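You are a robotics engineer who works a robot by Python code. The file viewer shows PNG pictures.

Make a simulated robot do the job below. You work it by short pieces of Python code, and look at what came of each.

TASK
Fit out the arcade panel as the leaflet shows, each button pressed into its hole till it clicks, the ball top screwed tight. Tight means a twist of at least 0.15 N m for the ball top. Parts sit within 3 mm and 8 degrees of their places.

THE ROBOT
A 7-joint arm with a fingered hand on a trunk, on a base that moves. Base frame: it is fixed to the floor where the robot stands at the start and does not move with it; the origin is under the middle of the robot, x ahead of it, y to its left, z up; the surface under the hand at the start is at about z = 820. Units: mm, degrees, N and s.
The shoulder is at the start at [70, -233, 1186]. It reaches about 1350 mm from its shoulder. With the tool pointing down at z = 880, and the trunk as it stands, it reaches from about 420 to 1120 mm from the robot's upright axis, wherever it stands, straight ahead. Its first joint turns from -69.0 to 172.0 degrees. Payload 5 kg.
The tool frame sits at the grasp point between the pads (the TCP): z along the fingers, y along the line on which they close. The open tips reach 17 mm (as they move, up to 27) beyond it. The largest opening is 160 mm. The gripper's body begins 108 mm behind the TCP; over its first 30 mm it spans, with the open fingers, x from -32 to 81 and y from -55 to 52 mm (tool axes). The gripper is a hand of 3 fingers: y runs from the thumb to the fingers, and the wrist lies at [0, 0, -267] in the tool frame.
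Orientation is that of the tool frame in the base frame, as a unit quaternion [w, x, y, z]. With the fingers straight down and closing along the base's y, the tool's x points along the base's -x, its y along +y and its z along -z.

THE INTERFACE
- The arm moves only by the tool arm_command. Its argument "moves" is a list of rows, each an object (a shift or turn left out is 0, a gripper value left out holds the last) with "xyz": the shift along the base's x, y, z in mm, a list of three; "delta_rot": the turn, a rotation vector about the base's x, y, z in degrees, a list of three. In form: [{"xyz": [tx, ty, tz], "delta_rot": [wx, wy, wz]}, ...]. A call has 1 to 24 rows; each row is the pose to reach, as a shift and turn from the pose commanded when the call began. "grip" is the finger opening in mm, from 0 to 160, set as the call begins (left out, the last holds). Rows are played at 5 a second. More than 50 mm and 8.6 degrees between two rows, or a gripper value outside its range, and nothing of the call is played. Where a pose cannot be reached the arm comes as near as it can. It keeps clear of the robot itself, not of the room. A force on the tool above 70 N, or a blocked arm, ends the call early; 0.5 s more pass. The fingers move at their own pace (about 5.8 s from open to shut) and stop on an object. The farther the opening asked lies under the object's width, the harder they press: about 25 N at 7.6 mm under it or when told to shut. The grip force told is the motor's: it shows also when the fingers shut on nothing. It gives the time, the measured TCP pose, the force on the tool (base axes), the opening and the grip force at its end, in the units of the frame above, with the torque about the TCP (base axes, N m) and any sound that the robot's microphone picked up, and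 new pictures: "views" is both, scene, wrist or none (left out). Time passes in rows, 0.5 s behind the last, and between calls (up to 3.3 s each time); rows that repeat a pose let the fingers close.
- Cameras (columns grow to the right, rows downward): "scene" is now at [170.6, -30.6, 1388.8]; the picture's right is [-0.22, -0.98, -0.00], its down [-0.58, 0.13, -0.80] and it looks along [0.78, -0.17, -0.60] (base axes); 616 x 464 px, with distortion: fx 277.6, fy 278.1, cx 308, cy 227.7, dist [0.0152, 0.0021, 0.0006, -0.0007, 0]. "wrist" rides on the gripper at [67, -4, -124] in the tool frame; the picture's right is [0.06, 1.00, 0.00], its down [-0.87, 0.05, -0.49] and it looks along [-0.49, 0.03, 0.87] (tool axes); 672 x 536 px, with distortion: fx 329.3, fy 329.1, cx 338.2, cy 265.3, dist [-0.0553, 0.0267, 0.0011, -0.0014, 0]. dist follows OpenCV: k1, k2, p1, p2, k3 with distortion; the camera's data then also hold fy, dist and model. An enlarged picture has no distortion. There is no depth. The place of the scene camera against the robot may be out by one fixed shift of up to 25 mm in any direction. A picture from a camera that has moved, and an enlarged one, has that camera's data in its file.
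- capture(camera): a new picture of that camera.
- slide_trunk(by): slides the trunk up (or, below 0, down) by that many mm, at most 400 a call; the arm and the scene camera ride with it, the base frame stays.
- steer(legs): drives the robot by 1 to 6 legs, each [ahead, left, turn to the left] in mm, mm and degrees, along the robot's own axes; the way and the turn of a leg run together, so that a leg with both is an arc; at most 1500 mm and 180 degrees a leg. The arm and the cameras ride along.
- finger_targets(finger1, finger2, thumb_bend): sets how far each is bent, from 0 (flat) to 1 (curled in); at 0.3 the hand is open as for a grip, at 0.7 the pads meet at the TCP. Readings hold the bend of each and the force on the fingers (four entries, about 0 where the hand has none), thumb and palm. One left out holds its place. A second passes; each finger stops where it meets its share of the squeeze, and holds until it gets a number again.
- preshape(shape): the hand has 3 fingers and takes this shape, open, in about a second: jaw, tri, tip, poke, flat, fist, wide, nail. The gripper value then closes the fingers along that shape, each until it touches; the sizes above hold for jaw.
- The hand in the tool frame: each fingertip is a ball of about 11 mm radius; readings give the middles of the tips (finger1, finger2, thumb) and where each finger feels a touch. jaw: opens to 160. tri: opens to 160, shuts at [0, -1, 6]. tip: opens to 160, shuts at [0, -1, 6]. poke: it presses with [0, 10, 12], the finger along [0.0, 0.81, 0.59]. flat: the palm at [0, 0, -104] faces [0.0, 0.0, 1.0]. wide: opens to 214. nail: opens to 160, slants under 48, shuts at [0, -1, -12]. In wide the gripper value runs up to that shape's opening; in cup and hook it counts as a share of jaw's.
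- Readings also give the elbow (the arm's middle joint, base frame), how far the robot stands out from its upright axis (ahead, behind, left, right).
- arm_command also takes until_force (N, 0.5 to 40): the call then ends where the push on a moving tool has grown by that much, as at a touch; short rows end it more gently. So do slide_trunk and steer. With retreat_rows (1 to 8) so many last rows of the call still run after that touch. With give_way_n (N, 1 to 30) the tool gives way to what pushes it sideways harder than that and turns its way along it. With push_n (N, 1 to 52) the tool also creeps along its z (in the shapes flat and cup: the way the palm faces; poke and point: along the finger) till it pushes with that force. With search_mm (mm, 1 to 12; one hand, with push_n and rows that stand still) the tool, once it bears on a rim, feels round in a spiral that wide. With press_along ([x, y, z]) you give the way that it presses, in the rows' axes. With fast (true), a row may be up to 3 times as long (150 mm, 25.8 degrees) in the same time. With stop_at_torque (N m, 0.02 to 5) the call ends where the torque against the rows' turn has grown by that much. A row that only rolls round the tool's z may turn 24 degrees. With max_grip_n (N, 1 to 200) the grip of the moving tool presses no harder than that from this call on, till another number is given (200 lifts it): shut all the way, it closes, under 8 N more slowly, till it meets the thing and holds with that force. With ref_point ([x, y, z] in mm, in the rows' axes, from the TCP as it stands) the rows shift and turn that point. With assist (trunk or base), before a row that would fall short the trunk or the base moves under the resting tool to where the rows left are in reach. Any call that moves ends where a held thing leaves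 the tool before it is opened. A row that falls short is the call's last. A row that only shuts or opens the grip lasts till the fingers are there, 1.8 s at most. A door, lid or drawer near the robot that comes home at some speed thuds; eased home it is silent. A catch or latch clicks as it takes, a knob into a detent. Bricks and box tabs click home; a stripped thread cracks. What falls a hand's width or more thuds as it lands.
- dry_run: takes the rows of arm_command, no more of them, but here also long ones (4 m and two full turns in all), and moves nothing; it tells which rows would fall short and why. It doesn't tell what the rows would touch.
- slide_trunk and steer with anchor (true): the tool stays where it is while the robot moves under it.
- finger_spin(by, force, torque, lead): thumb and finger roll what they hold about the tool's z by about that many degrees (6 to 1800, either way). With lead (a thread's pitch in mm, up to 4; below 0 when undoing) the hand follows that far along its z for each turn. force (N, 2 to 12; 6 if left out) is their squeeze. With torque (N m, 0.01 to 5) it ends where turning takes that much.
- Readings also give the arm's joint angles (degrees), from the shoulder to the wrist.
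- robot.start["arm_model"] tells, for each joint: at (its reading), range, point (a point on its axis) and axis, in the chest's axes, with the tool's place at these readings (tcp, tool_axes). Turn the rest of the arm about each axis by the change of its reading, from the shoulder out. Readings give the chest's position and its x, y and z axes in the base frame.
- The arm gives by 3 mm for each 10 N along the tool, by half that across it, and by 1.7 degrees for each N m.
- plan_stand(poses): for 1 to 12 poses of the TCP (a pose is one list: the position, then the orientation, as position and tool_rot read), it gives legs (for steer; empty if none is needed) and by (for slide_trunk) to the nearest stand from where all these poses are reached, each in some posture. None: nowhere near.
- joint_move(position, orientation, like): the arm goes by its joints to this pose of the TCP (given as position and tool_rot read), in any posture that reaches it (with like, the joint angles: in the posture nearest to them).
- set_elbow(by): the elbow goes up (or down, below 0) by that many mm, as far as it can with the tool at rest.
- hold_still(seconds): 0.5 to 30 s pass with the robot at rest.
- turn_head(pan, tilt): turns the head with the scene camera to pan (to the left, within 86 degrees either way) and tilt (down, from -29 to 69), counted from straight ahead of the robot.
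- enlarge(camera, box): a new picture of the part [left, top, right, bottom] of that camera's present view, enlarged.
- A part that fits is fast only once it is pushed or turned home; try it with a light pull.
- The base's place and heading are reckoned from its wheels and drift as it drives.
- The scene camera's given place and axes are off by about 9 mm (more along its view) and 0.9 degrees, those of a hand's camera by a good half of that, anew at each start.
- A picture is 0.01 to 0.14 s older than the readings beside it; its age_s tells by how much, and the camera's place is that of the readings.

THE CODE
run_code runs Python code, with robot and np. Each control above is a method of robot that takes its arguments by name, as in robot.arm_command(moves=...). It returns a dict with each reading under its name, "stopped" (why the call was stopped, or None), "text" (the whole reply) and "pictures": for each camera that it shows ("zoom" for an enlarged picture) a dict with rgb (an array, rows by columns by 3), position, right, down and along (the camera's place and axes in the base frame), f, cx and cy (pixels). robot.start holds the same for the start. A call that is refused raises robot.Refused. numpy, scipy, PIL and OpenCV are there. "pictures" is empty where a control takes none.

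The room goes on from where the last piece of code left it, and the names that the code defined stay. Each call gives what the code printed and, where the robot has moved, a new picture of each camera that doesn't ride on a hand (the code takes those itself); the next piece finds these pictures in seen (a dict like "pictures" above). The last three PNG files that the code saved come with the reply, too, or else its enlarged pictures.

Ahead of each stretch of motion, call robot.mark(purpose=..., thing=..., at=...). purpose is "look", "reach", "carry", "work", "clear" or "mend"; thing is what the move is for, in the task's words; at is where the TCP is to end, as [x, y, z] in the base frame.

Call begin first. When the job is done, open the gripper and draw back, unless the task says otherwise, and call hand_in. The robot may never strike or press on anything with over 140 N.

Request:
begin()

```text
The code runs in /workdir/runs/start0.
t: 0.0
position: [667.9, -184.3, 1085.0]
tool_rot: [-0.001, -0.001, 1.0, 0.0]
force: [1.1, 0.1, 0.7]
moment: [0.01, -0.06, -0.03]
finger_gap: 160.1
grasp_force: 0.0
shape: jaw
bend: [0.3, 0.3, 0.3]
finger forces: [0.0, 0.0, 0.0, 0.0, 0.1, 0.1]
fingertips: [[14.1, 89.9, 7.0], [-15.4, 90.0, 6.5], [0.0, -92.5, 4.4]]
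joint angles: [128.0, 38.3, -108.5, 114.3, -83.7, 28.8, 72.8]
elbow: [441.2, -551.2, 1459.8]
trunk travel left (down, up): [-576.0, 364.0]
robot x, y, heading: [0.1, -1.2, -0.1]
stands out: [729.0, 280.0, 280.0, 649.0]
chest position: [4.2, -4.2, 1184.7]
chest axes: [[1.0, 0.0, -0.0041], [0.0, 1.0, 0.0038], [0.0041, -0.0038, 1.0]]
head pan, tilt: [-12.5, 36.4]
at 0 s; pictures: scene
```

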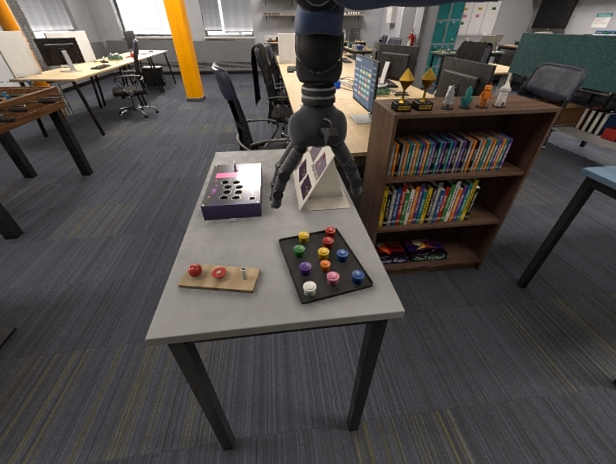

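```python
from PIL import Image
import cv2
print(robot.start.keys())
print(robot.start['arm_model'])
def sv(p,name): Image.fromarray(p['rgb']).save(name)
z1=robot.enlarge(camera='scene',box=[190,145,290,225])['pictures']['zoom']; sv(z1,'z1.png')
z2=robot.enlarge(camera='scene',box=[275,135,375,215])['pictures']['zoom']; sv(z2,'z2.png')
z3=robot.enlarge(camera='scene',box=[270,220,380,310])['pictures']['zoom']; sv(z3,'z3.png')
for k,v in z1.items():
    print(k, v if k!='rgb' else v.shape)
```

```text
dict_keys(['stopped', 'text', 't', 'position', 'tool_rot', 'force', 'moment', 'finger_gap', 'grasp_force', 'shape', 'bend', 'finger forces', 'fingertips', 'joint angles', 'elbow', 'trunk travel left (down, up)', 'robot x, y, heading', 'stands out', 'chest position', 'chest axes', 'head pan, tilt', 'pictures', 'arm_model'])
{'at': [127.95, 38.27, -108.47, 114.34, -83.72, 28.85, 72.82], 'range': [[-66.0, 170.0], [-23.0, 147.0], [-147.0, 147.0], [2.0, 144.0], [-84.0, 84.0], [-115.0, 115.0], [-172.0, 172.0]], 'point': [[65.1, -140.8, 1.3], [65.1, -228.7, 1.7], [169.1, -332.8, 83.8], [436.5, -547.4, 279.8], [614.2, -161.2, 256.0], [658.2, -175.1, 173.9], [658.6, -175.5, 118.9]], 'axis': [[0.0, -1.0, 0.0038], [0.6182, -0.003, -0.786], [0.6171, -0.6175, 0.4877], [-0.4322, 0.252, 0.8659], [0.8333, -0.2556, 0.4903], [0.2955, 0.9553, -0.0042], [0.0073, -0.0067, -1.0]], 'slides': [False, False, False, False, False, False, False], 'tcp': [660.1, -176.9, -92.8], 'tool_axes': [[-1.0, 0.0001, -0.0073], [0.0002, 1.0, -0.0067], [0.0073, -0.0067, -1.0]]}
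position [ 170.6  -30.6 1388.8]
right [-0.2162 -0.9763 -0.0028]
down [-0.5831  0.1314 -0.8017]
along [ 0.7831 -0.1717 -0.5978]
f 1607.9
cx 700.4
cy 477.4
age_s 0.018
rgb (462, 616, 3)
at 0 s; pictures: z1.png, z2.png, z3.png
```

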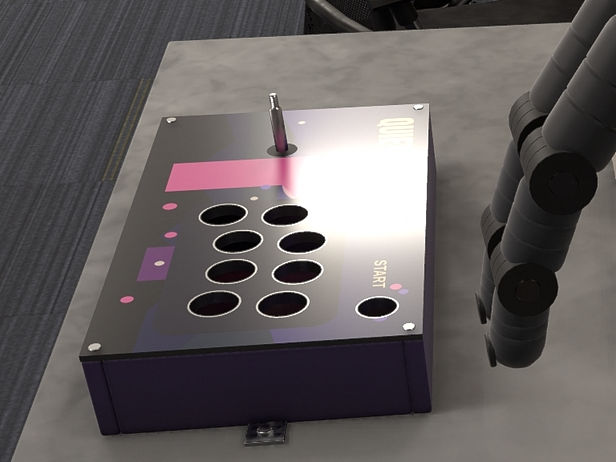

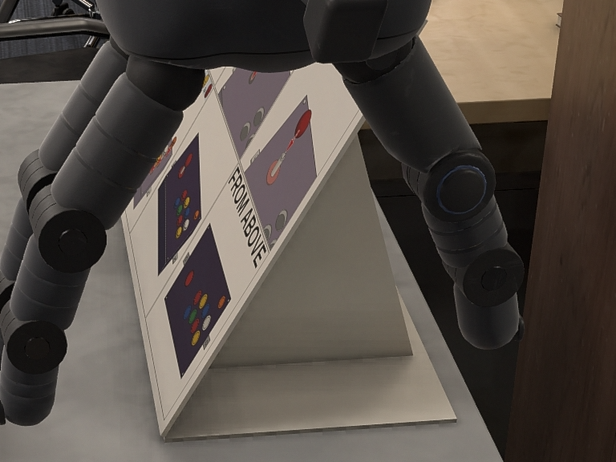

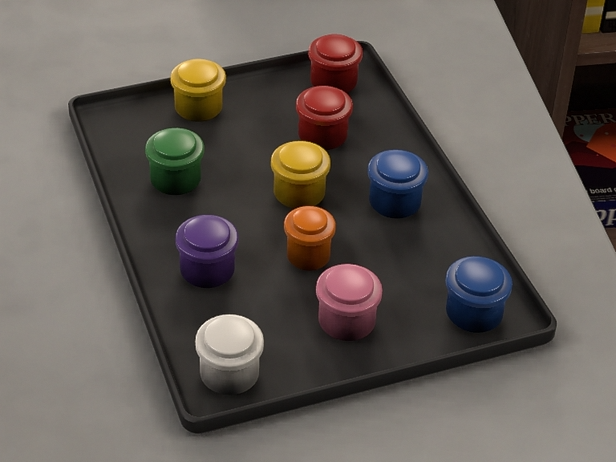

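```python
w0=robot.capture(camera='wrist')['pictures']['wrist']; sv(w0,'w.png')
for k,v in w0.items():
    print(k, v if k!='rgb' else v.shape)
z4=robot.enlarge(camera='scene',box=[175,245,265,310])['pictures']['zoom']; sv(z4,'z4.png')
z5=robot.enlarge(camera='scene',box=[285,145,345,205])['pictures']['zoom']; sv(z5,'z5.png')
```

```text
position [ 603.2 -188.7 1210.8]
right [-6.150e-02  9.981e-01  3.000e-04]
down [0.8699 0.0535 0.4904]
along [ 0.4895  0.0304 -0.8715]
f 329.3
cx 338.2
cy 265.3
fy 329.1
dist [-0.0553  0.0267  0.0011 -0.0014  0.    ]
model radial
age_s 0.029
rgb (536, 672, 3)
at 0 s; pictures: w.png, z4.png, z5.png
```

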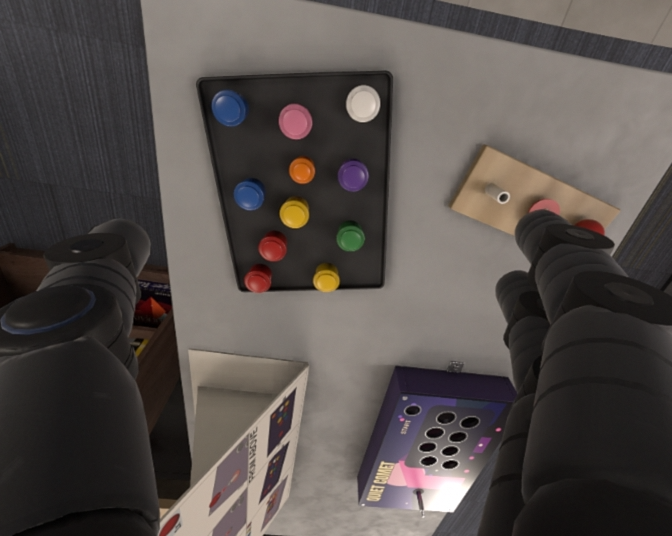

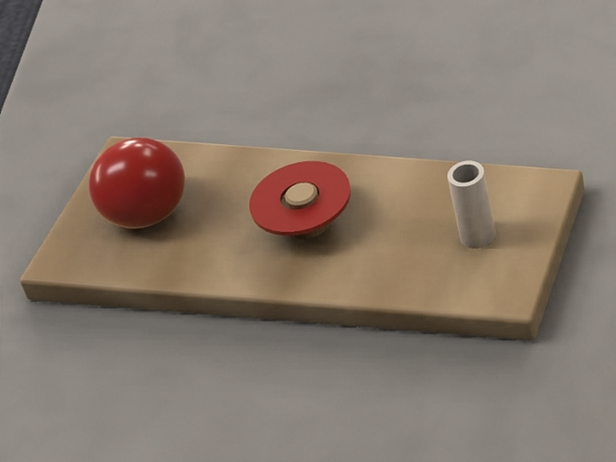

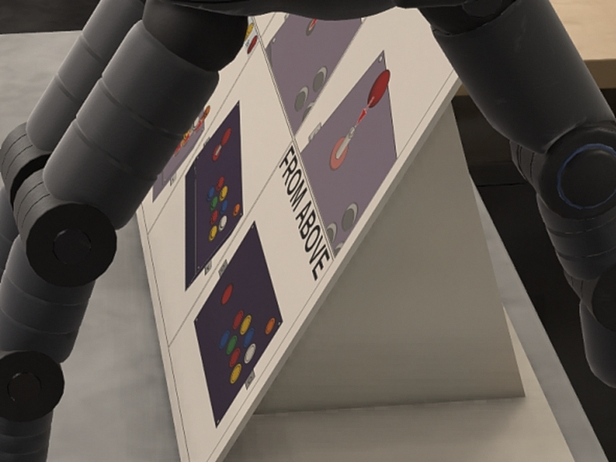

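```python
from scipy.spatial.transform import Rotation as Rot
np.set_printoptions(precision=2,suppress=True)
def ray(p,u,v):
    K=np.array([[p['f'],0,p['cx']],[0,p.get('fy',p['f']),p['cy']],[0,0,1.]])
    if 'dist' in p and p['dist'] is not None:
        x,y=cv2.undistortPoints(np.array([[[u,v]]],float),K,np.array(p['dist'],float))[0,0]
    else:
        x,y=(u-p['cx'])/p['f'],(v-p['cy'])/p.get('fy',p['f'])
    d=np.array(p['right'])*x+np.array(p['down'])*y+np.array(p['along'])
    return np.array(p['position'],float),d/np.linalg.norm(d)
def onz(p,u,v,z):
    o,d=ray(p,u,v); return o+d*(z-o[2])/d[2]
def proj(p,X):
    X=np.atleast_2d(np.array(X,float))-np.array(p['position'])
    c=np.stack([X@np.array(p['right']),X@np.array(p['down']),X@np.array(p['along'])],1)
    K=np.array([[p['f'],0,p['cx']],[0,p.get('fy',p['f']),p['cy']],[0,0,1.]])
    dist=np.array(p['dist'],float) if 'dist' in p else np.zeros(5)
    return cv2.projectPoints(c,np.zeros(3),np.zeros(3),K,dist)[0][:,0]
def tri(rays):
    A=np.zeros((3,3));b=np.zeros(3)
    for o,d in rays:
        M=np.eye(3)-np.outer(d,d);A+=M;b+=M@o
    X=np.linalg.solve(A,b)
    return X,[np.linalg.norm(np.cross(X-o,d)) for o,d in rays]
s0=robot.start['pictures']['scene']
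for n,a,b in [('white',(230,336),(363,103)),('blue',(478,276),(228,107)),('red',(335,48),(257,279)),('yel',(198,72),(326,279))]:
    print(n,tri([ray(z3,*a),ray(w0,*b)]))
print('start',tri([ray(z1,376,306),ray(w0,412,410)]))
print('shaft',tri([ray(z1,274,95),ray(w0,423,514)]))
print('sleeve',tri([ray(z4,466,173),ray(w0,503,197)]))
print('leaf corner',tri([ray(z2,165,438),ray(w0,308,364)]))
print('leaf base corner',tri([ray(z2,456,420),ray(w0,189,350)]))
z6=robot.enlarge(camera='wrist',box=[140,355,340,535])['pictures']['zoom']; sv(z6,'z6.png')
z7=robot.enlarge(camera='wrist',box=[345,355,535,525])['pictures']['zoom']; sv(z7,'z7.png')
```

```text
white (array([ 623.51, -149.24,  858.46]), [np.float64(14.858860648591126), np.float64(14.8588606485912)])
blue (array([ 631.22, -276.89,  870.11]), [np.float64(14.025969587621919), np.float64(14.025969587621837)])
red (array([ 820.76, -258.83,  873.08]), [np.float64(14.997642110903765), np.float64(14.997642110903833)])
yel (array([ 831.21, -176.63,  855.11]), [np.float64(15.242825363251749), np.float64(15.242825363251622)])
start (array([1103.34,  -22.92,  842.18]), [np.float64(9.307944550586988), np.float64(9.307944550586951)])
shaft (array([1377.94,   38.25,  882.95]), [np.float64(4.3733030481980135), np.float64(4.373303048198344)])
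sleeve (array([709.35,  14.31, 860.28]), [np.float64(13.149288066418732), np.float64(13.149288066418865)])
leaf corner (array([1044.04, -204.04,  798.79]), [np.float64(12.736959999253187), np.float64(12.736959999253287)])
leaf base corner (array([ 949.36, -368.31,  860.92]), [np.float64(12.794134311347245), np.float64(12.794134311347467)])
at 0 s; pictures: z6.png, z7.png
```

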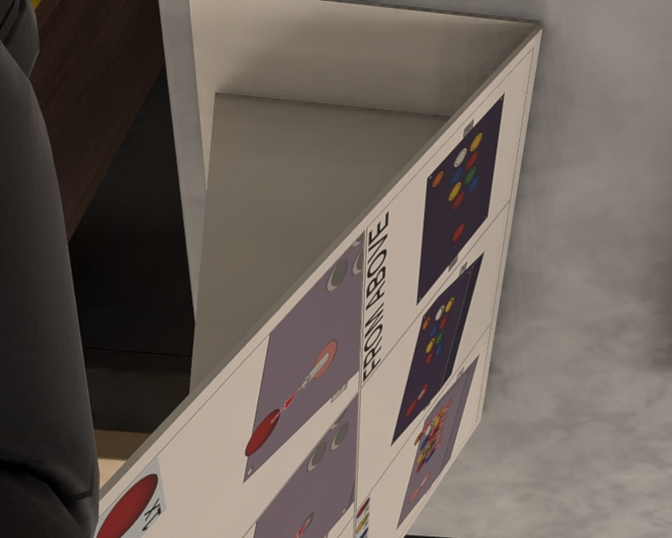

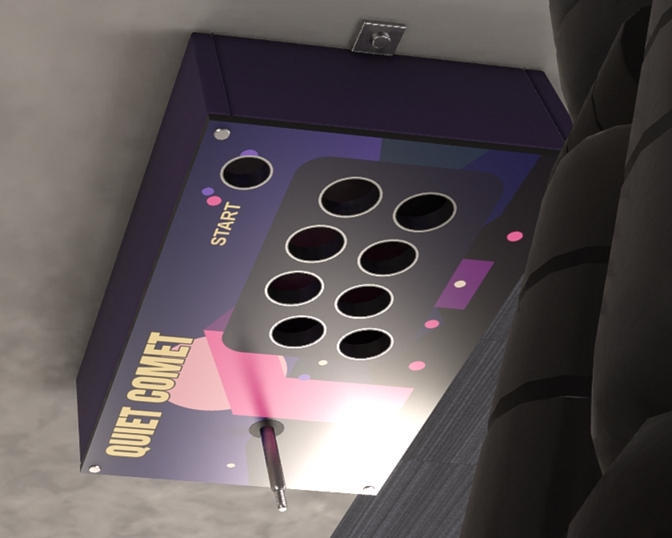

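```python
for n,a in [('tblFL',(146,339)),('tblFR',(404,312)),('tblBL',(216,152))]:
    print(n,onz(s0,*a,820))
for n,a in [('pan bot R',(432,411)),('pan bot L',(101,435))]: print(n,onz(z1,*a,820))
for n,a in [('pan bot R w',(192,34)),('pan bot L w',(543,70))]: print(n,onz(z7,*a,820))
for z in (870,880,890):
  print(z)
  for n,a in [('top R',(423,335)),('top L',(80,355)),('top BR',(429,103)),('top BL',(163,117)),('start',(376,306)),('shaft',(282,150))]: print(n,onz(z1,*a,z))
  for n,a in [('top R w',(209,120)),('top BR w',(81,470)),('start w',(246,172)),('shaft w',(267,428))]: print(n,onz(z7,*a,z))
print('leaf',onz(z2,165,438,820),onz(z2,456,420,820),onz(w0,308,364,820),onz(w0,189,350,820),onz(z6,482,420,820))
print('tray',onz(w0,197,78,828),onz(w0,393,71,828),onz(w0,385,288,828),onz(w0,237,292,828))
print('tray s',onz(z3,556,325,828),onz(z3,188,425,828),onz(z3,68,97,828),onz(z3,370,40,828))
print('board',onz(z4,22,283,832),onz(z4,533,322,832),onz(z4,582,171,832),onz(z4,110,137,832))
print('board w',onz(w0,486,146,832),onz(w0,451,208,832),onz(w0,621,211,832))
print('tbl edge w',onz(w0,330,0,820),onz(w0,670,70,820),onz(w0,141,0,820),onz(w0,180,370,820))
```

```text
tblFL [591.96 246.1  820.  ]
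tblFR [ 530.73 -347.64  820.  ]
tblBL [1689.79  142.04  820.  ]
pan bot R [1020.71  -44.87  820.  ]
pan bot L [1039.26  155.95  820.  ]
pan bot R w [1007.95  -68.67  820.  ]
pan bot L w [1023.59  130.23  820.  ]
870
top R [1030.19  -45.29  870.  ]
top L [1052.79  158.25  870.  ]
top BR [1377.57  -77.98  870.  ]
top BL [1396.88  125.04  870.  ]
start [1071.68  -19.18  870.  ]
shaft [1316.34   35.88  870.  ]
top R w [1015.17  -66.68  870.  ]
top BR w [1364.68  -98.69  870.  ]
start w [1053.69  -41.19  870.  ]
shaft w [1304.02   16.33  870.  ]
880
top R [1013.62  -45.01  880.  ]
top L [1035.78  154.61  880.  ]
top BR [1354.31  -77.07  880.  ]
top BL [1373.25  122.04  880.  ]
start [1054.31  -19.4   880.  ]
shaft [1294.26   34.6   880.  ]
top R w [1003.08  -70.26  880.  ]
top BR w [1342.34 -101.33  880.  ]
start w [1040.47  -45.52  880.  ]
shaft w [1283.45   10.31  880.  ]
890
top R [997.05 -44.72 890.  ]
top L [1018.78  150.97  890.  ]
top BR [1331.04  -76.16  890.  ]
top BL [1349.61  119.04  890.  ]
start [1036.94  -19.62  890.  ]
shaft [1272.17   33.32  890.  ]
top R w [990.99 -73.84 890.  ]
top BR w [1319.99 -103.97  890.  ]
start w [1027.25  -49.85  890.  ]
shaft w [1262.89    4.29  890.  ]
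leaf [1024.25 -188.72  820.  ] [1003.32 -378.58  820.  ] [1011.93 -213.15  820.  ] [ 993.87 -405.47  820.  ] [1444.95 -250.21  820.  ]
tray [ 606.42 -333.43  828.  ] [ 588.41 -133.55  828.  ] [ 850.37 -108.17  828.  ] [ 869.81 -314.43  828.  ]
tray s [ 625.92 -307.63  828.  ] [ 605.18 -109.23  828.  ] [867.69 -86.09 828.  ] [ 883.23 -287.29  828.  ]
board [729.04 195.68 832.  ] [666.9    5.89 832.  ] [742.37 -18.46 832.  ] [805.3 171.7 832. ]
board w [653.54 -20.52 832.  ] [727.89 -43.84 832.  ] [716.69 170.73 832.  ]
tbl edge w [ 532.73 -200.48  820.  ] [567.49 156.44 820.  ] [ 543.41 -380.51  820.  ] [1041.11 -428.56  820.  ]
at 0 s; pictures: none, as the robot has not moved
```

```python
for n,a in [('foos1',(88,172)),('foos2',(15,235)),('dark',(12,332)),('legFL',(228,448)),('legFR',(353,430)),('corner',(0,463))]:
    print(n,onz(s0,*a,0))
robot.mark(purpose='look',thing='floor on the way to the front of the arcade panel',at=[668,-184,1085])
r=robot.turn_head(pan=40,tilt=45); s1=r['pictures']['scene']; print(r['text'])
```

```text
foos1 [3568.12 1771.8     0.  ]
foos2 [2410.62 1868.47   -0.  ]
dark [1413.69 1365.33    0.  ]
legFL [611.75 205.84   0.  ]
legFR [ 558.45 -307.25    0.  ]
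corner [ 770.26 1058.64    0.  ]
t: 1.6
position: [668.3, -184.3, 1084.6]
tool_rot: [-0.001, -0.001, 1.0, 0.001]
force: [0.1, 0.1, 0.3]
moment: [-0.02, -0.01, 0.05]
finger_gap: 160.1
grasp_force: 0.0
shape: jaw
bend: [0.3, 0.3, 0.3]
finger forces: [0.1, 0.0, 0.1, 0.0, 0.1, 0.0]
fingertips: [[14.1, 89.9, 7.0], [-15.4, 90.0, 6.5], [0.0, -92.5, 4.4]]
joint angles: [127.9, 38.3, -108.5, 114.3, -83.7, 28.9, 72.8]
elbow: [442.6, -554.4, 1461.1]
trunk travel left (down, up): [-576.0, 364.0]
robot x, y, heading: [0.1, -1.2, -0.1]
stands out: [730.0, 280.0, 280.0, 649.0]
chest position: [4.2, -4.2, 1184.7]
chest axes: [[1.0, 0.0, -0.0041], [0.0, 1.0, 0.0038], [0.0041, -0.0038, 1.0]]
head pan, tilt: [40.0, 45.1]
at 2 s; pictures: scene
```

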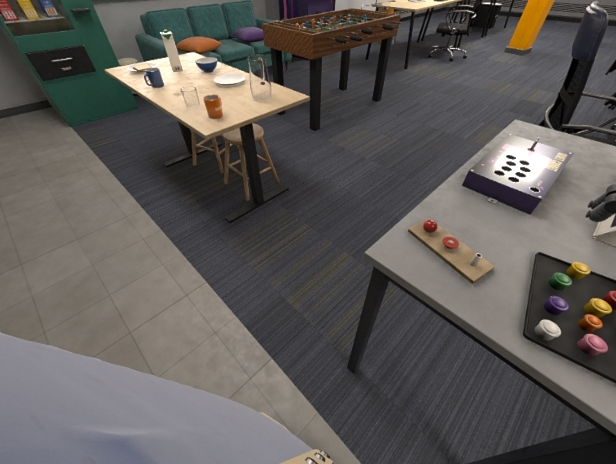

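```python
for n,a in [('foot1',(228,221)),('foot2',(289,189)),('leg',(352,370))]: print(n,onz(s1,*a,0))
for z in (720,750,800):
  for n,a in [('t1',(206,136)),('t2',(309,97)),('t3',(104,70))]: print(z,n,onz(s1,*a,z))
for n,a in [('FL',(365,252)),('BL',(516,120))]: print(n,onz(s1,*a,820))
print({k:v for k,v in s1.items() if k!='rgb'})
q=[0,0,1,0]
print(robot.plan_stand(poses=[[1285,11,960]+q,[1100,40,900]+q,[630,-285,850]+q,[745,125,850]+q,[625,-150,850]+q]))
```

```text
foot1 [ 867.98 1432.25    0.  ]
foot2 [1421.75 1350.66    0.  ]
leg [603.56 199.35   0.  ]
720 t1 [ 801.79 1281.13  720.  ]
720 t2 [1514.19 1213.68  720.  ]
720 t3 [ 935.96 2727.06  720.  ]
750 t1 [ 771.27 1225.15  750.  ]
750 t2 [1450.9  1160.81  750.  ]
750 t3 [ 899.28 2604.58  750.  ]
800 t1 [ 720.42 1131.86  800.  ]
800 t2 [1345.43 1072.69  800.  ]
800 t3 [ 838.13 2400.43  800.  ]
FL [584.26 250.13 820.  ]
BL [1669.64  140.65  820.  ]
{'position': array([ 138.4,   64.2, 1372.2]), 'right': array([ 0.64, -0.77, -0.01]), 'down': array([-0.55, -0.45, -0.71]), 'along': array([ 0.54,  0.46, -0.71]), 'f': 277.6, 'cx': 308.0, 'cy': 227.7, 'fy': 278.1, 'dist': array([ 0.02,  0.  ,  0.  , -0.  ,  0.  ]), 'model': 'radial', 'age_s': 0.027}
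{'stopped': None, 'text': 'legs: [[300.0, 300.0, 0.0], [0.0, 0.0, 15.0]]\nby: 200.0', 'legs': [[300.0, 300.0, 0.0], [0.0, 0.0, 15.0]], 'by': 200.0, 'pictures': {}}
at 2 s; pictures: scene
```

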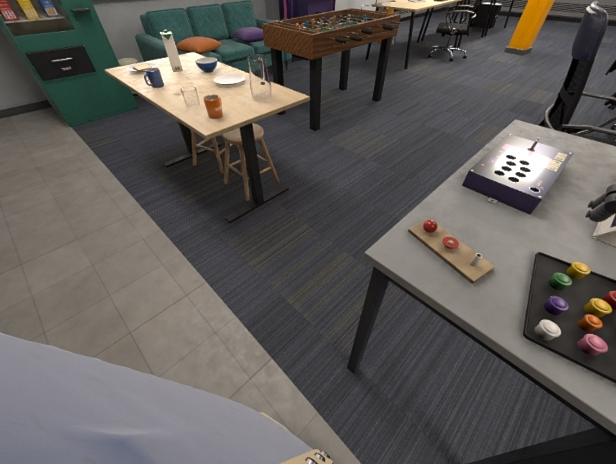

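```python
def sim_legs(legs,p=(0,0,0)):
    x,y,h=p; h=np.radians(h); out=[]
    for a,l,t in legs:
        n=200
        for i in range(n):
            hm=h+np.radians(t)/n/2
            x+=(a*np.cos(hm)-l*np.sin(hm))/n; y+=(a*np.sin(hm)+l*np.cos(hm))/n; h+=np.radians(t)/n
            out.append((x,y,np.degrees(h)))
    return np.array(out)
legs=[[0,135,0],[0,560*np.radians(95),-95],[0,520,0]]
P=sim_legs(legs); print(P[-1], np.min(np.hypot(P[:,0]-580,P[:,1]-235)))
robot.mark(purpose='reach',thing='front of the arcade panel and leaflet',at=[885,-2,1085])
robot.turn_head(pan=-12,tilt=42)
r=robot.steer(legs=legs); print(r['text']); s2=r['pictures']['scene']
```

```text
[1126.83  647.55  -95.  ] 458.6398682836873
t: 12.0
position: [892.2, -13.7, 1085.0]
tool_rot: [0.001, 0.74, 0.673, 0.001]
force: [0.0, 0.4, 0.2]
moment: [0.04, 0.0, 0.0]
finger_gap: 160.2
grasp_force: 0.0
shape: jaw
bend: [0.3, 0.3, 0.3]
finger forces: [0.0, 0.1, 0.0, 0.1, 0.1, 0.0]
fingertips: [[15.3, 90.6, 6.4], [-15.6, 89.9, 6.3], [0.0, -92.5, 4.4]]
joint angles: [127.9, 38.3, -108.4, 114.3, -83.7, 28.9, 72.8]
elbow: [545.7, 244.5, 1461.1]
trunk travel left (down, up): [-576.0, 364.0]
robot x, y, heading: [1141.3, 635.6, -95.6]
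stands out: [730.0, 280.0, 280.0, 648.0]
chest position: [1136.3, 630.7, 1185.7]
chest axes: [[-0.0952, -0.9954, -0.0041], [0.9954, -0.0952, 0.0034], [-0.0037, -0.0038, 1.0]]
head pan, tilt: [-11.9, 42.1]
cut short: leg 2
at 12 s; pictures: scene
```

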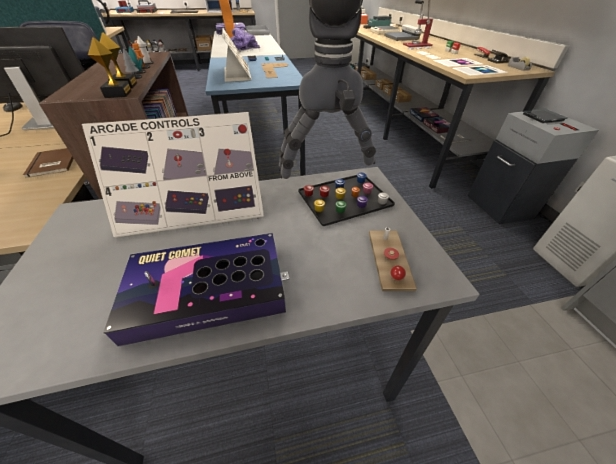

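```python
def Z(cam,box,name=None):
    p=robot.enlarge(camera=cam,box=[float(b) for b in box])['pictures']['zoom']
    if name: sv(p,name)
    return p
L0=Z('scene',[78,105,270,245],'l0.png')
L1=Z('scene',[140,122,215,184],'l1.png')
L2=Z('scene',[190,118,265,180],'l2.png')
```

```text
at 12 s; pictures: l0.png, l1.png, l2.png
```

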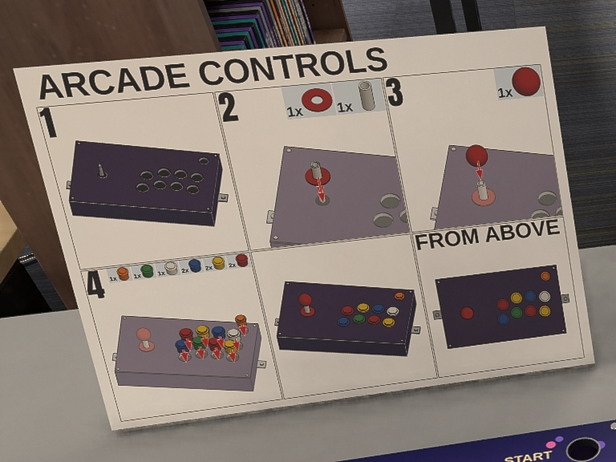

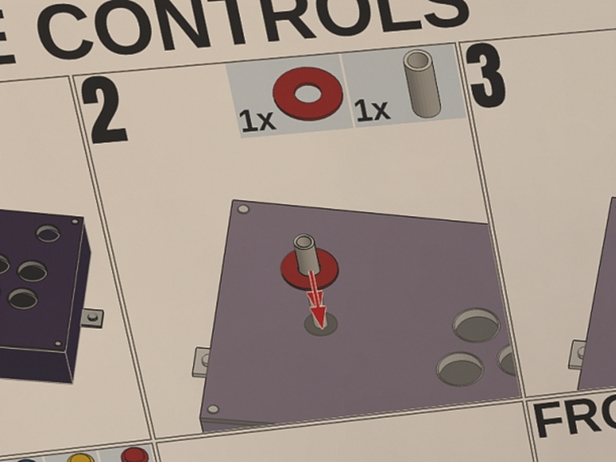

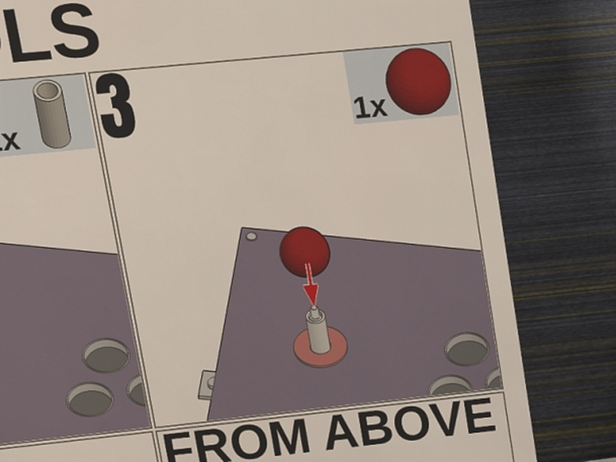

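```python
L3=Z('scene',[100,178,170,234],'l3.png')
L4=Z('scene',[158,178,218,226],'l4.png')
L5=Z('scene',[208,175,262,217],'l5.png')
```

```text
at 12 s; pictures: l3.png, l4.png, l5.png
```

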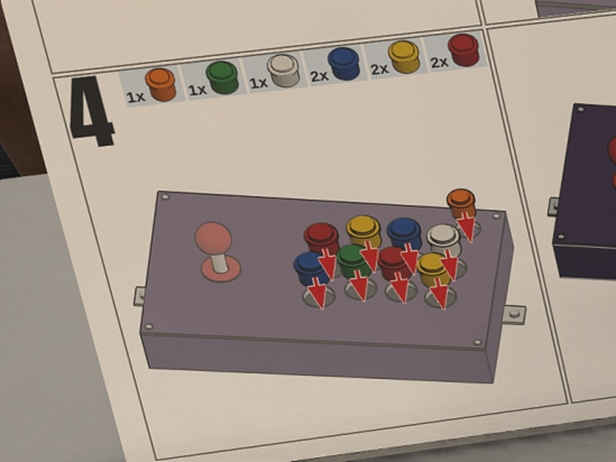

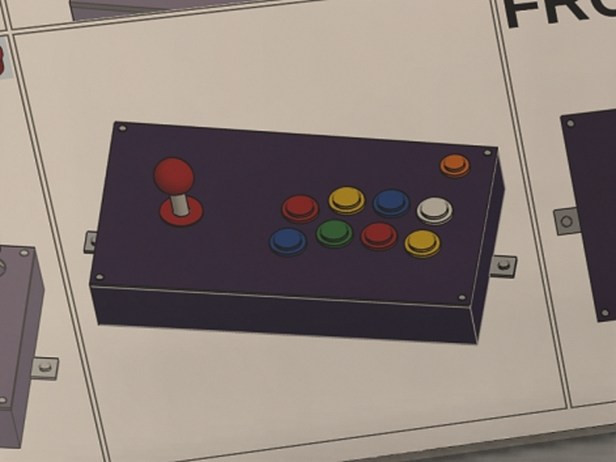

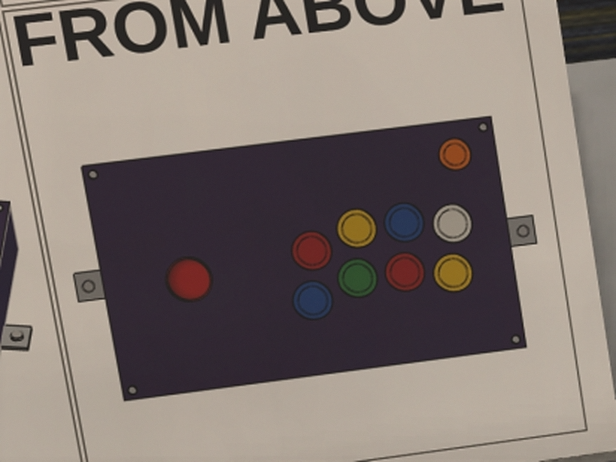

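```python
B2=Z('scene',[355,222,435,294],'b.png')
S2=Z('scene',[128,260,172,293],'s.png')
w2=robot.capture(camera='wrist')['pictures']['wrist']; sv(w2,'w.png')
last=r
```

```text
at 12 s; pictures: b.png, s.png, w.png
```

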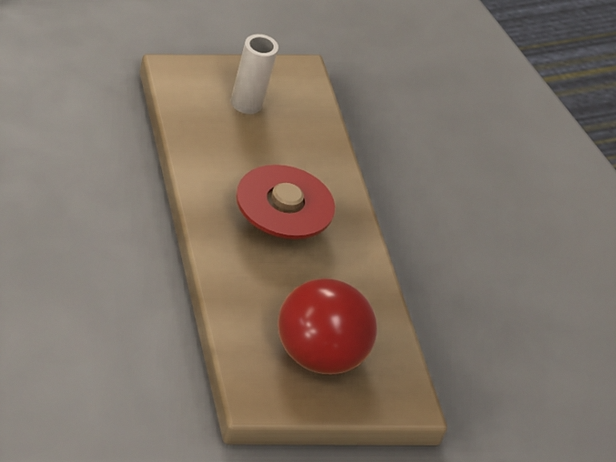

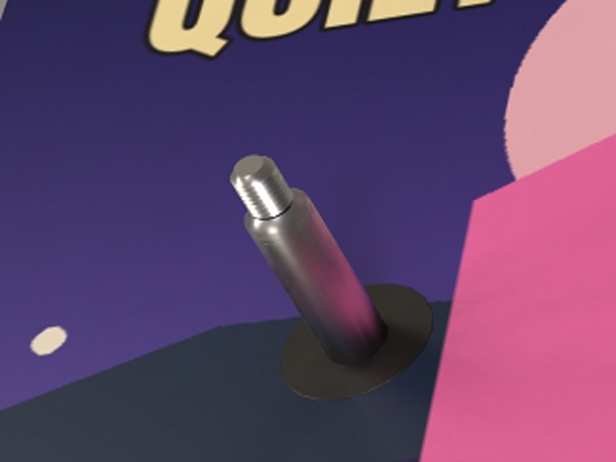

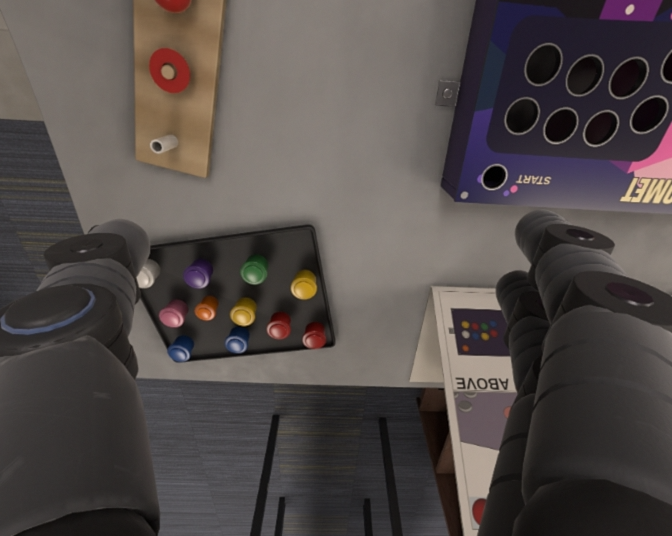

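```python
H2=Z('scene',[185,230,285,305],'h.png')
P2=Z('scene',[95,215,295,365],'p.png')
T2=Z('scene',[295,160,399,238],'t.png')
```

```text
at 12 s; pictures: h.png, p.png, t.png
```

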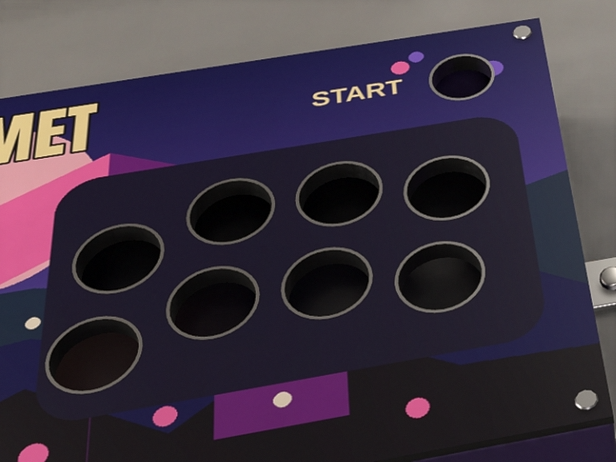

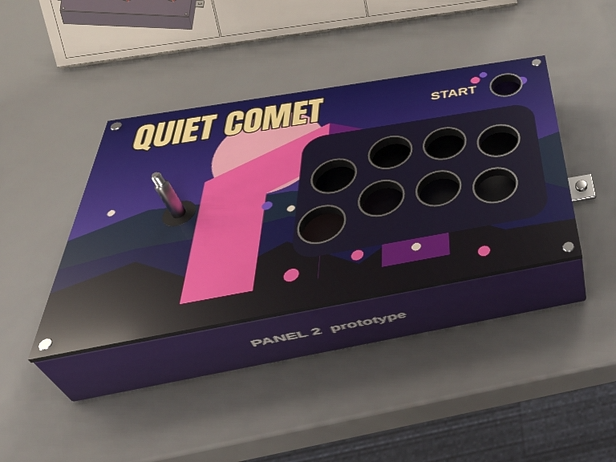

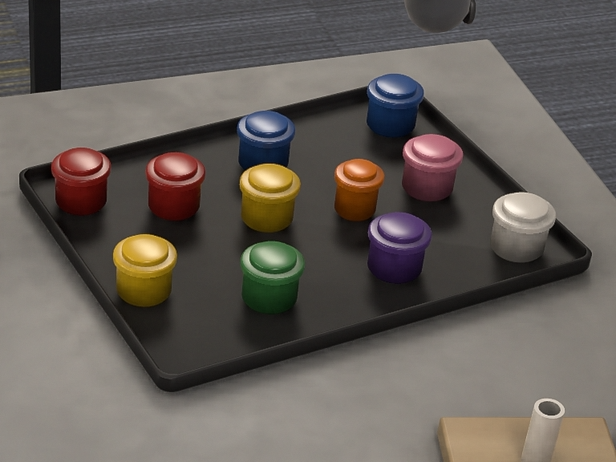

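```python
def ZC(cam,u,v,w,name=None):
    W,H=(616,464) if cam=='scene' else (672,536)
    h=w*H/W
    l=min(max(u-w/2,0),W-w); t=min(max(v-h/2,0),H-h)
    return Z(cam,[l,t,l+w,t+h],name)
def mont(ps,name,cols=2):
    ims=[p['rgb'] if isinstance(p,dict) else p for p in ps]
    h=max(i.shape[0] for i in ims); w=max(i.shape[1] for i in ims)
    rows=(len(ims)+cols-1)//cols
    M=np.zeros((h*rows,w*cols,3),np.uint8)
    for k,i in enumerate(ims): M[(k//cols)*h:(k//cols)*h+i.shape[0],(k%cols)*w:(k%cols)*w+i.shape[1]]=i
    Image.fromarray(M).save(name)
sW=ZC('scene',391.5,254,30); sS=ZC('scene',387,233,30); sB=ZC('scene',398,273,30); sY=ZC('scene',319,206,30)
mont([sW,sS,sB,sY],'a.png')
wW=ZC('wrist',169,71,80); wS=ZC('wrist',164,144,60); wY=ZC('wrist',304,285,60); wH=ZC('wrist',585,110,200)
mont([wW,wS,wY,wH],'b.png')
print(sW['rgb'].shape,wW['rgb'].shape,sW['f'],wW['f'])
```

```text
(462, 616, 3) (538, 672, 3) 4390.4 2620.9
at 12 s; pictures: a.png, b.png
```

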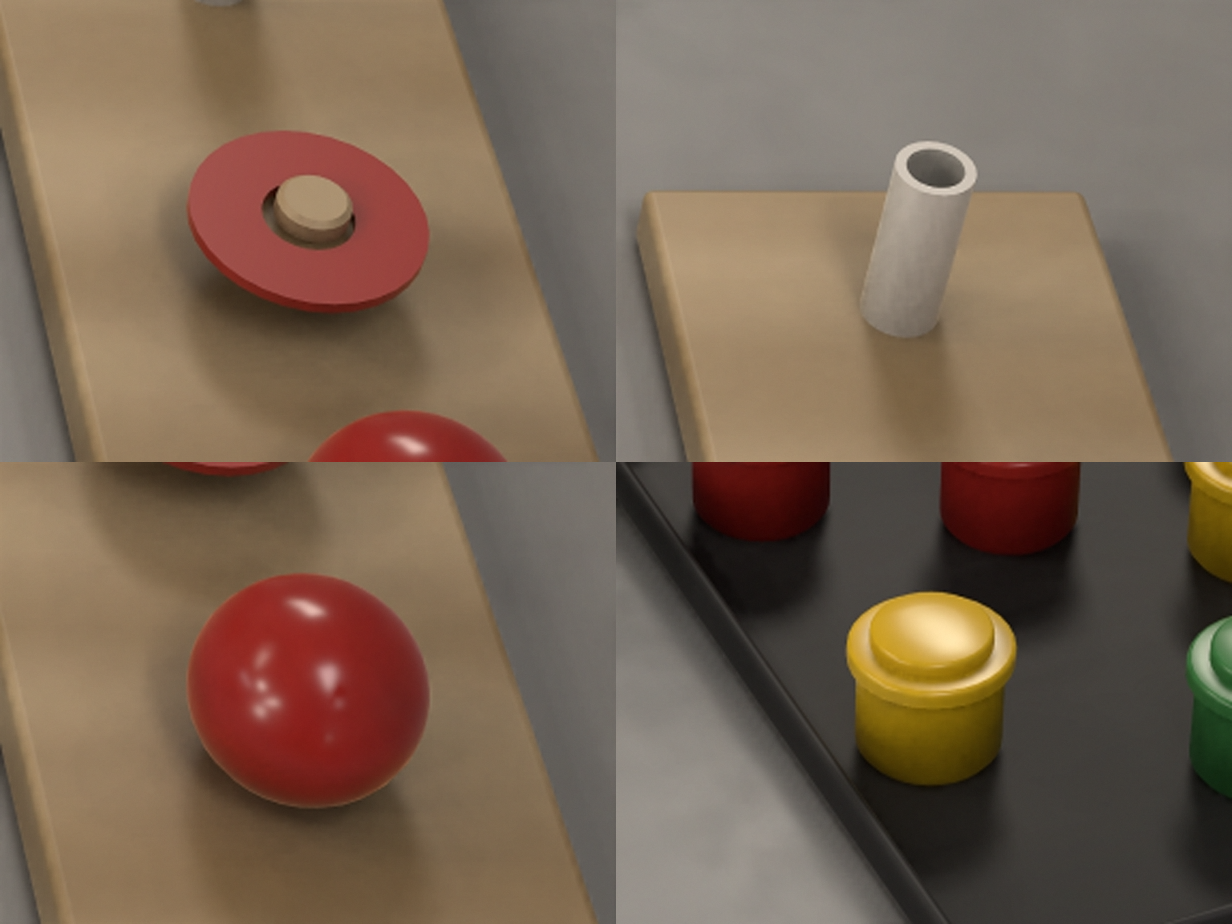

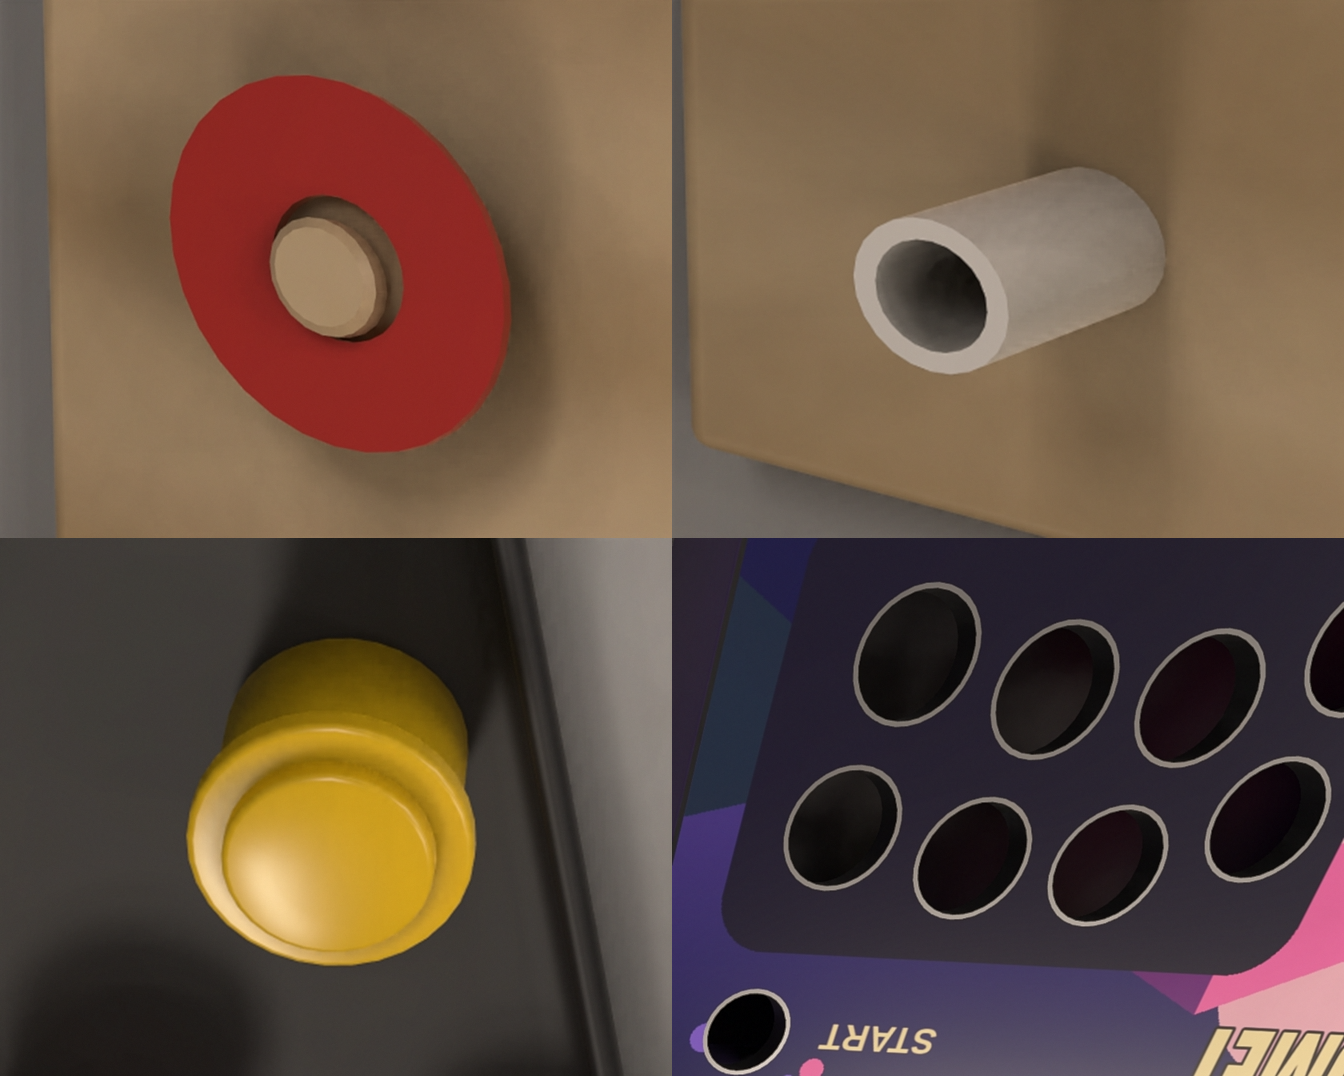

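```python
from scipy.optimize import least_squares
from scipy.ndimage import map_coordinates, gaussian_filter1d
def samp(p,X):
    uv=proj(p,X.reshape(-1,3)); im=p['rgb'].astype(float)
    out=np.stack([map_coordinates(im[...,c],[uv[:,1],uv[:,0]],order=1,cval=np.nan) for c in range(3)],-1)
    return out.reshape(X.shape[:-1]+(3,))
def circ_ls(P,c0,r0,fixr=False,fs=0.15):
    if fixr:
        s=least_squares(lambda a:np.hypot(P[:,0]-a[0],P[:,1]-a[1])-r0,[c0[0],c0[1]],loss='cauchy',f_scale=fs); return s.x,r0,s.fun
    s=least_squares(lambda a:np.hypot(P[:,0]-a[0],P[:,1]-a[1])-a[2],[c0[0],c0[1],r0],loss='soft_l1',f_scale=fs)
    s=least_squares(lambda a:np.hypot(P[:,0]-a[0],P[:,1]-a[1])-a[2],s.x,loss='cauchy',f_scale=fs)
    return s.x[:2],s.x[2],s.fun
def fitc(p,c,r,w,mode='edge',angs=None,it=3,fixr=False):
    c=np.array(c,float)
    A=np.radians(np.arange(0,360,4) if angs is None else np.array(angs))
    for k in range(it):
        rs=np.arange(r-w,r+w,0.04)
        X=np.zeros((len(A),len(rs),3)); X[...,0]=c[0]+np.cos(A)[:,None]*rs; X[...,1]=c[1]+np.sin(A)[:,None]*rs; X[...,2]=c[2]
        V=samp(p,X); ok=~np.isnan(V).any((1,2)); V=np.nan_to_num(V)
        if mode=='ridge': S=gaussian_filter1d(V.min(-1),8,axis=1,mode='nearest')
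        else: S=np.linalg.norm(gaussian_filter1d(V,3,axis=1,order=1,mode='nearest'),axis=-1)
        j=S.argmax(1); P=X[np.arange(len(A)),j][ok]
        if len(P)<12: return None
        c[:2],r,res=circ_ls(P,c,r,fixr); w=max(w*0.6,0.7 if mode=='edge' else 1.3)
    return c,r,float(np.median(np.abs(res))),float(ok.mean())
OBS=[]
def camR(p):
    M=np.array([p['right'],p['down'],p['along']],float).T; U,_,Vt=np.linalg.svd(M); return U@Vt
def addobs(name,p,u,v,cam,stand=2,sig=0.0004):
    o,d=ray(p,u,v); R=camR(p); dc=R.T@d
    key=(cam,stand)+tuple(np.round(o,1))
    OBS[:]=[b for b in OBS if not(b['n']==name and b['key']==key)]
    OBS.append(dict(n=name,o=o,R=R,d=dc,cam=cam,stand=stand,sig=sig,key=key))
def addring(name,p,u,v,cam,stand=2,z=880):
    r=13 if name=='st' else 16
    f=fitc(p,onz(p,u,v,z),r,3,'ridge'); uv=proj(p,f[0])[0]
    addobs(name,p,*uv,cam,stand); return f
for p,cam,st,D in [(z1,'scene',1,dict(f4=(214,303),b4=(283,304),f3=(231,271),b3=(297,271),f2=(238,241),f1=(223,214),st=(376,306))),
  (z7,'wrist',1,dict(st=(246,172),b4=(350,196),f4=(425,211),b3=(316,243),f3=(388,257),b2=(294,287),f2=(364,300),b1=(298,331),f1=(365,343))),
  (H2,'scene',2,dict(b1=(118,258),b2=(230,211),b3=(339,193),b4=(446,187),f1=(94,354),f2=(212,302),f3=(327,283),f4=(440,276),st=(462,77))),
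  (wH,'wrist',2,dict(f4=(245,116),f3=(383,151),f2=(528,160),b4=(171,289),b3=(301,320),b2=(436,327),b1=(596,281),st=(75,494)))]:
    for n,a in D.items(): print(cam,st,n,addring(n,p,*a,cam,st))
for p,cam,st,a in [(sS,'scene',2,(319,167)),(wS,'wrist',2,(259,295)),(z4,'scene',1,(466,173))]:
    f=fitc(p,onz(p,*a,866),5,0.9); print('sleeve in',f); addobs('slv',p,*proj(p,f[0])[0],cam,st)
    print('   out',fitc(p,f[0],7,0.9))
for p,cam,st,a in [(sW,'scene',2,(315,198)),(wW,'wrist',2,(321,279)),(z4,'scene',1,(301,192))]: addobs('peg',p,*a,cam,st,0.0008)
addobs('shT',S2,251,167,'scene'); addobs('shB',S2,356,342,'scene',2,0.0008)
addobs('shT',z1,273,94,'scene',1,0.001); addobs('shB',z1,282,150,'scene',1,0.001)
addobs('shT',z7,282,508,'wrist',1,0.0015); addobs('shB',z7,267,428,'wrist',1,0.0015)
wT=Z('wrist',[130,215,345,387],'a.png')
```

```text
scene 1 f4 (array([1080.18,   78.67,  880.  ]), np.float64(15.674115135582856), 0.056660119203242765, 1.0)
scene 1 b4 (array([1070.12,   37.2 ,  880.  ]), np.float64(15.718584119033746), 0.06010435698842986, 1.0)
scene 1 f3 (array([1119.5 ,   68.83,  880.  ]), np.float64(15.684950880621942), 0.06022806722047136, 1.0)
scene 1 b3 (array([1109.45,   27.32,  880.  ]), np.float64(15.76438318404377), 0.06022900945743892, 1.0)
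scene 1 f2 (array([1159.42,   64.98,  880.  ]), np.float64(15.695324915809739), 0.05718082985112005, 1.0)
scene 1 f1 (array([1200.65,   75.18,  880.  ]), np.float64(15.7116139962496), 0.0572105775053835, 1.0)
scene 1 st (array([1053.56,  -19.79,  880.  ]), np.float64(12.736716212818619), 0.06119943653569848, 1.0)
wrist 1 st (array([1040.55,  -45.45,  880.  ]), np.float64(12.726092366031628), 0.02595918850626422, 1.0)
wrist 1 b4 (array([1056.76,   11.54,  880.  ]), np.float64(15.713476568202061), 0.05357974828132761, 1.0)
wrist 1 f4 (array([1066.49,   52.94,  880.  ]), np.float64(15.710435034382773), 0.05766842103895087, 1.0)
wrist 1 b3 (array([1096.45,    1.85,  880.  ]), np.float64(15.725016755425086), 0.057380708031836924, 1.0)
wrist 1 f3 (array([1106.19,   43.28,  880.  ]), np.float64(15.699715224049315), 0.05728201544318168, 1.0)
wrist 1 b2 (array([1136.71,   -1.84,  880.  ]), np.float64(15.746387051720935), 0.061344161330124436, 1.0)
wrist 1 f2 (array([1146.42,   39.57,  880.  ]), np.float64(15.739773916992922), 0.059352882702353504, 1.0)
wrist 1 b1 (array([1178.19,    8.47,  880.  ]), np.float64(15.77000387143826), 0.063022719227952, 1.0)
wrist 1 f1 (array([1187.93,   49.89,  880.  ]), np.float64(15.806972475907532), 0.09540572835498562, 1.0)
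scene 2 b1 (array([1203.36,   22.91,  880.  ]), np.float64(15.691061125627426), 0.01806852005127979, 1.0)
scene 2 b2 (array([1162.09,   12.37,  880.  ]), np.float64(15.690511056685565), 0.021521334433049155, 1.0)
scene 2 b3 (array([1122.03,   15.83,  880.  ]), np.float64(15.687588142528764), 0.02223246262225853, 1.0)
scene 2 b4 (array([1082.48,   25.27,  880.  ]), np.float64(15.681652197684832), 0.023208867334809646, 1.0)
scene 2 f1 (array([1212.96,   64.41,  880.  ]), np.float64(15.699970977206133), 0.01989695220350285, 1.0)
scene 2 f2 (array([1171.68,   53.86,  880.  ]), np.float64(15.693020226874038), 0.022822055501579896, 1.0)
scene 2 f3 (array([1131.61,   57.3 ,  880.  ]), np.float64(15.685352488145528), 0.02237322669011732, 1.0)
scene 2 f4 (array([1092.07,   66.77,  880.  ]), np.float64(15.685190895256557), 0.02236377284212665, 1.0)
scene 2 st (array([1066.54,  -31.77,  880.  ]), np.float64(12.66749545929091), 0.020958951707497064, 1.0)
wrist 2 f4 (array([1076.65,   63.03,  880.  ]), np.float64(15.670643860798528), 0.023377441317746772, 1.0)
wrist 2 f3 (array([1116.14,   53.72,  880.  ]), np.float64(15.662729803253628), 0.020780888265632846, 1.0)
wrist 2 f2 (array([1156.08,   50.42,  880.  ]), np.float64(15.656846284910099), 0.02328464836737254, 1.0)
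wrist 2 b4 (array([1067.28,   21.44,  880.  ]), np.float64(15.678572218767412), 0.02032218382581963, 1.0)
wrist 2 b3 (array([1106.79,   12.15,  880.  ]), np.float64(15.669690089409201), 0.021099957355834142, 1.0)
wrist 2 b2 (array([1146.75,    8.86,  880.  ]), np.float64(15.66248350654203), 0.02177639408774823, 1.0)
wrist 2 b1 (array([1187.8 ,   19.59,  880.  ]), np.float64(15.653825829142791), 0.024157248792399777, 1.0)
wrist 2 st (array([1051.6 ,  -35.82,  880.  ]), np.float64(12.694668714149422), 0.021734213332342378, 0.9222222222222223)
sleeve in (array([725.8 ,   7.88, 866.  ]), np.float64(4.923766900438139), 0.021148072511234517, 1.0)
   out (array([725.79,   7.85, 866.  ]), np.float64(6.852200881118589), 0.02083515057912022, 1.0)
sleeve in (array([710.25,   3.43, 866.  ]), np.float64(4.976654088028935), 0.020241079493096503, 1.0)
   out (array([710.27,   3.43, 866.  ]), np.float64(6.9057753354371085), 0.01982841447931394, 1.0)
sleeve in (array([716.2,  24.5, 866. ]), np.float64(4.8937173337568876), 0.0598758620005162, 1.0)
   out (array([716.26,  24.47, 866.  ]), np.float64(6.852467787686763), 0.058857099231494736, 1.0)
at 12 s; pictures: a.png
```

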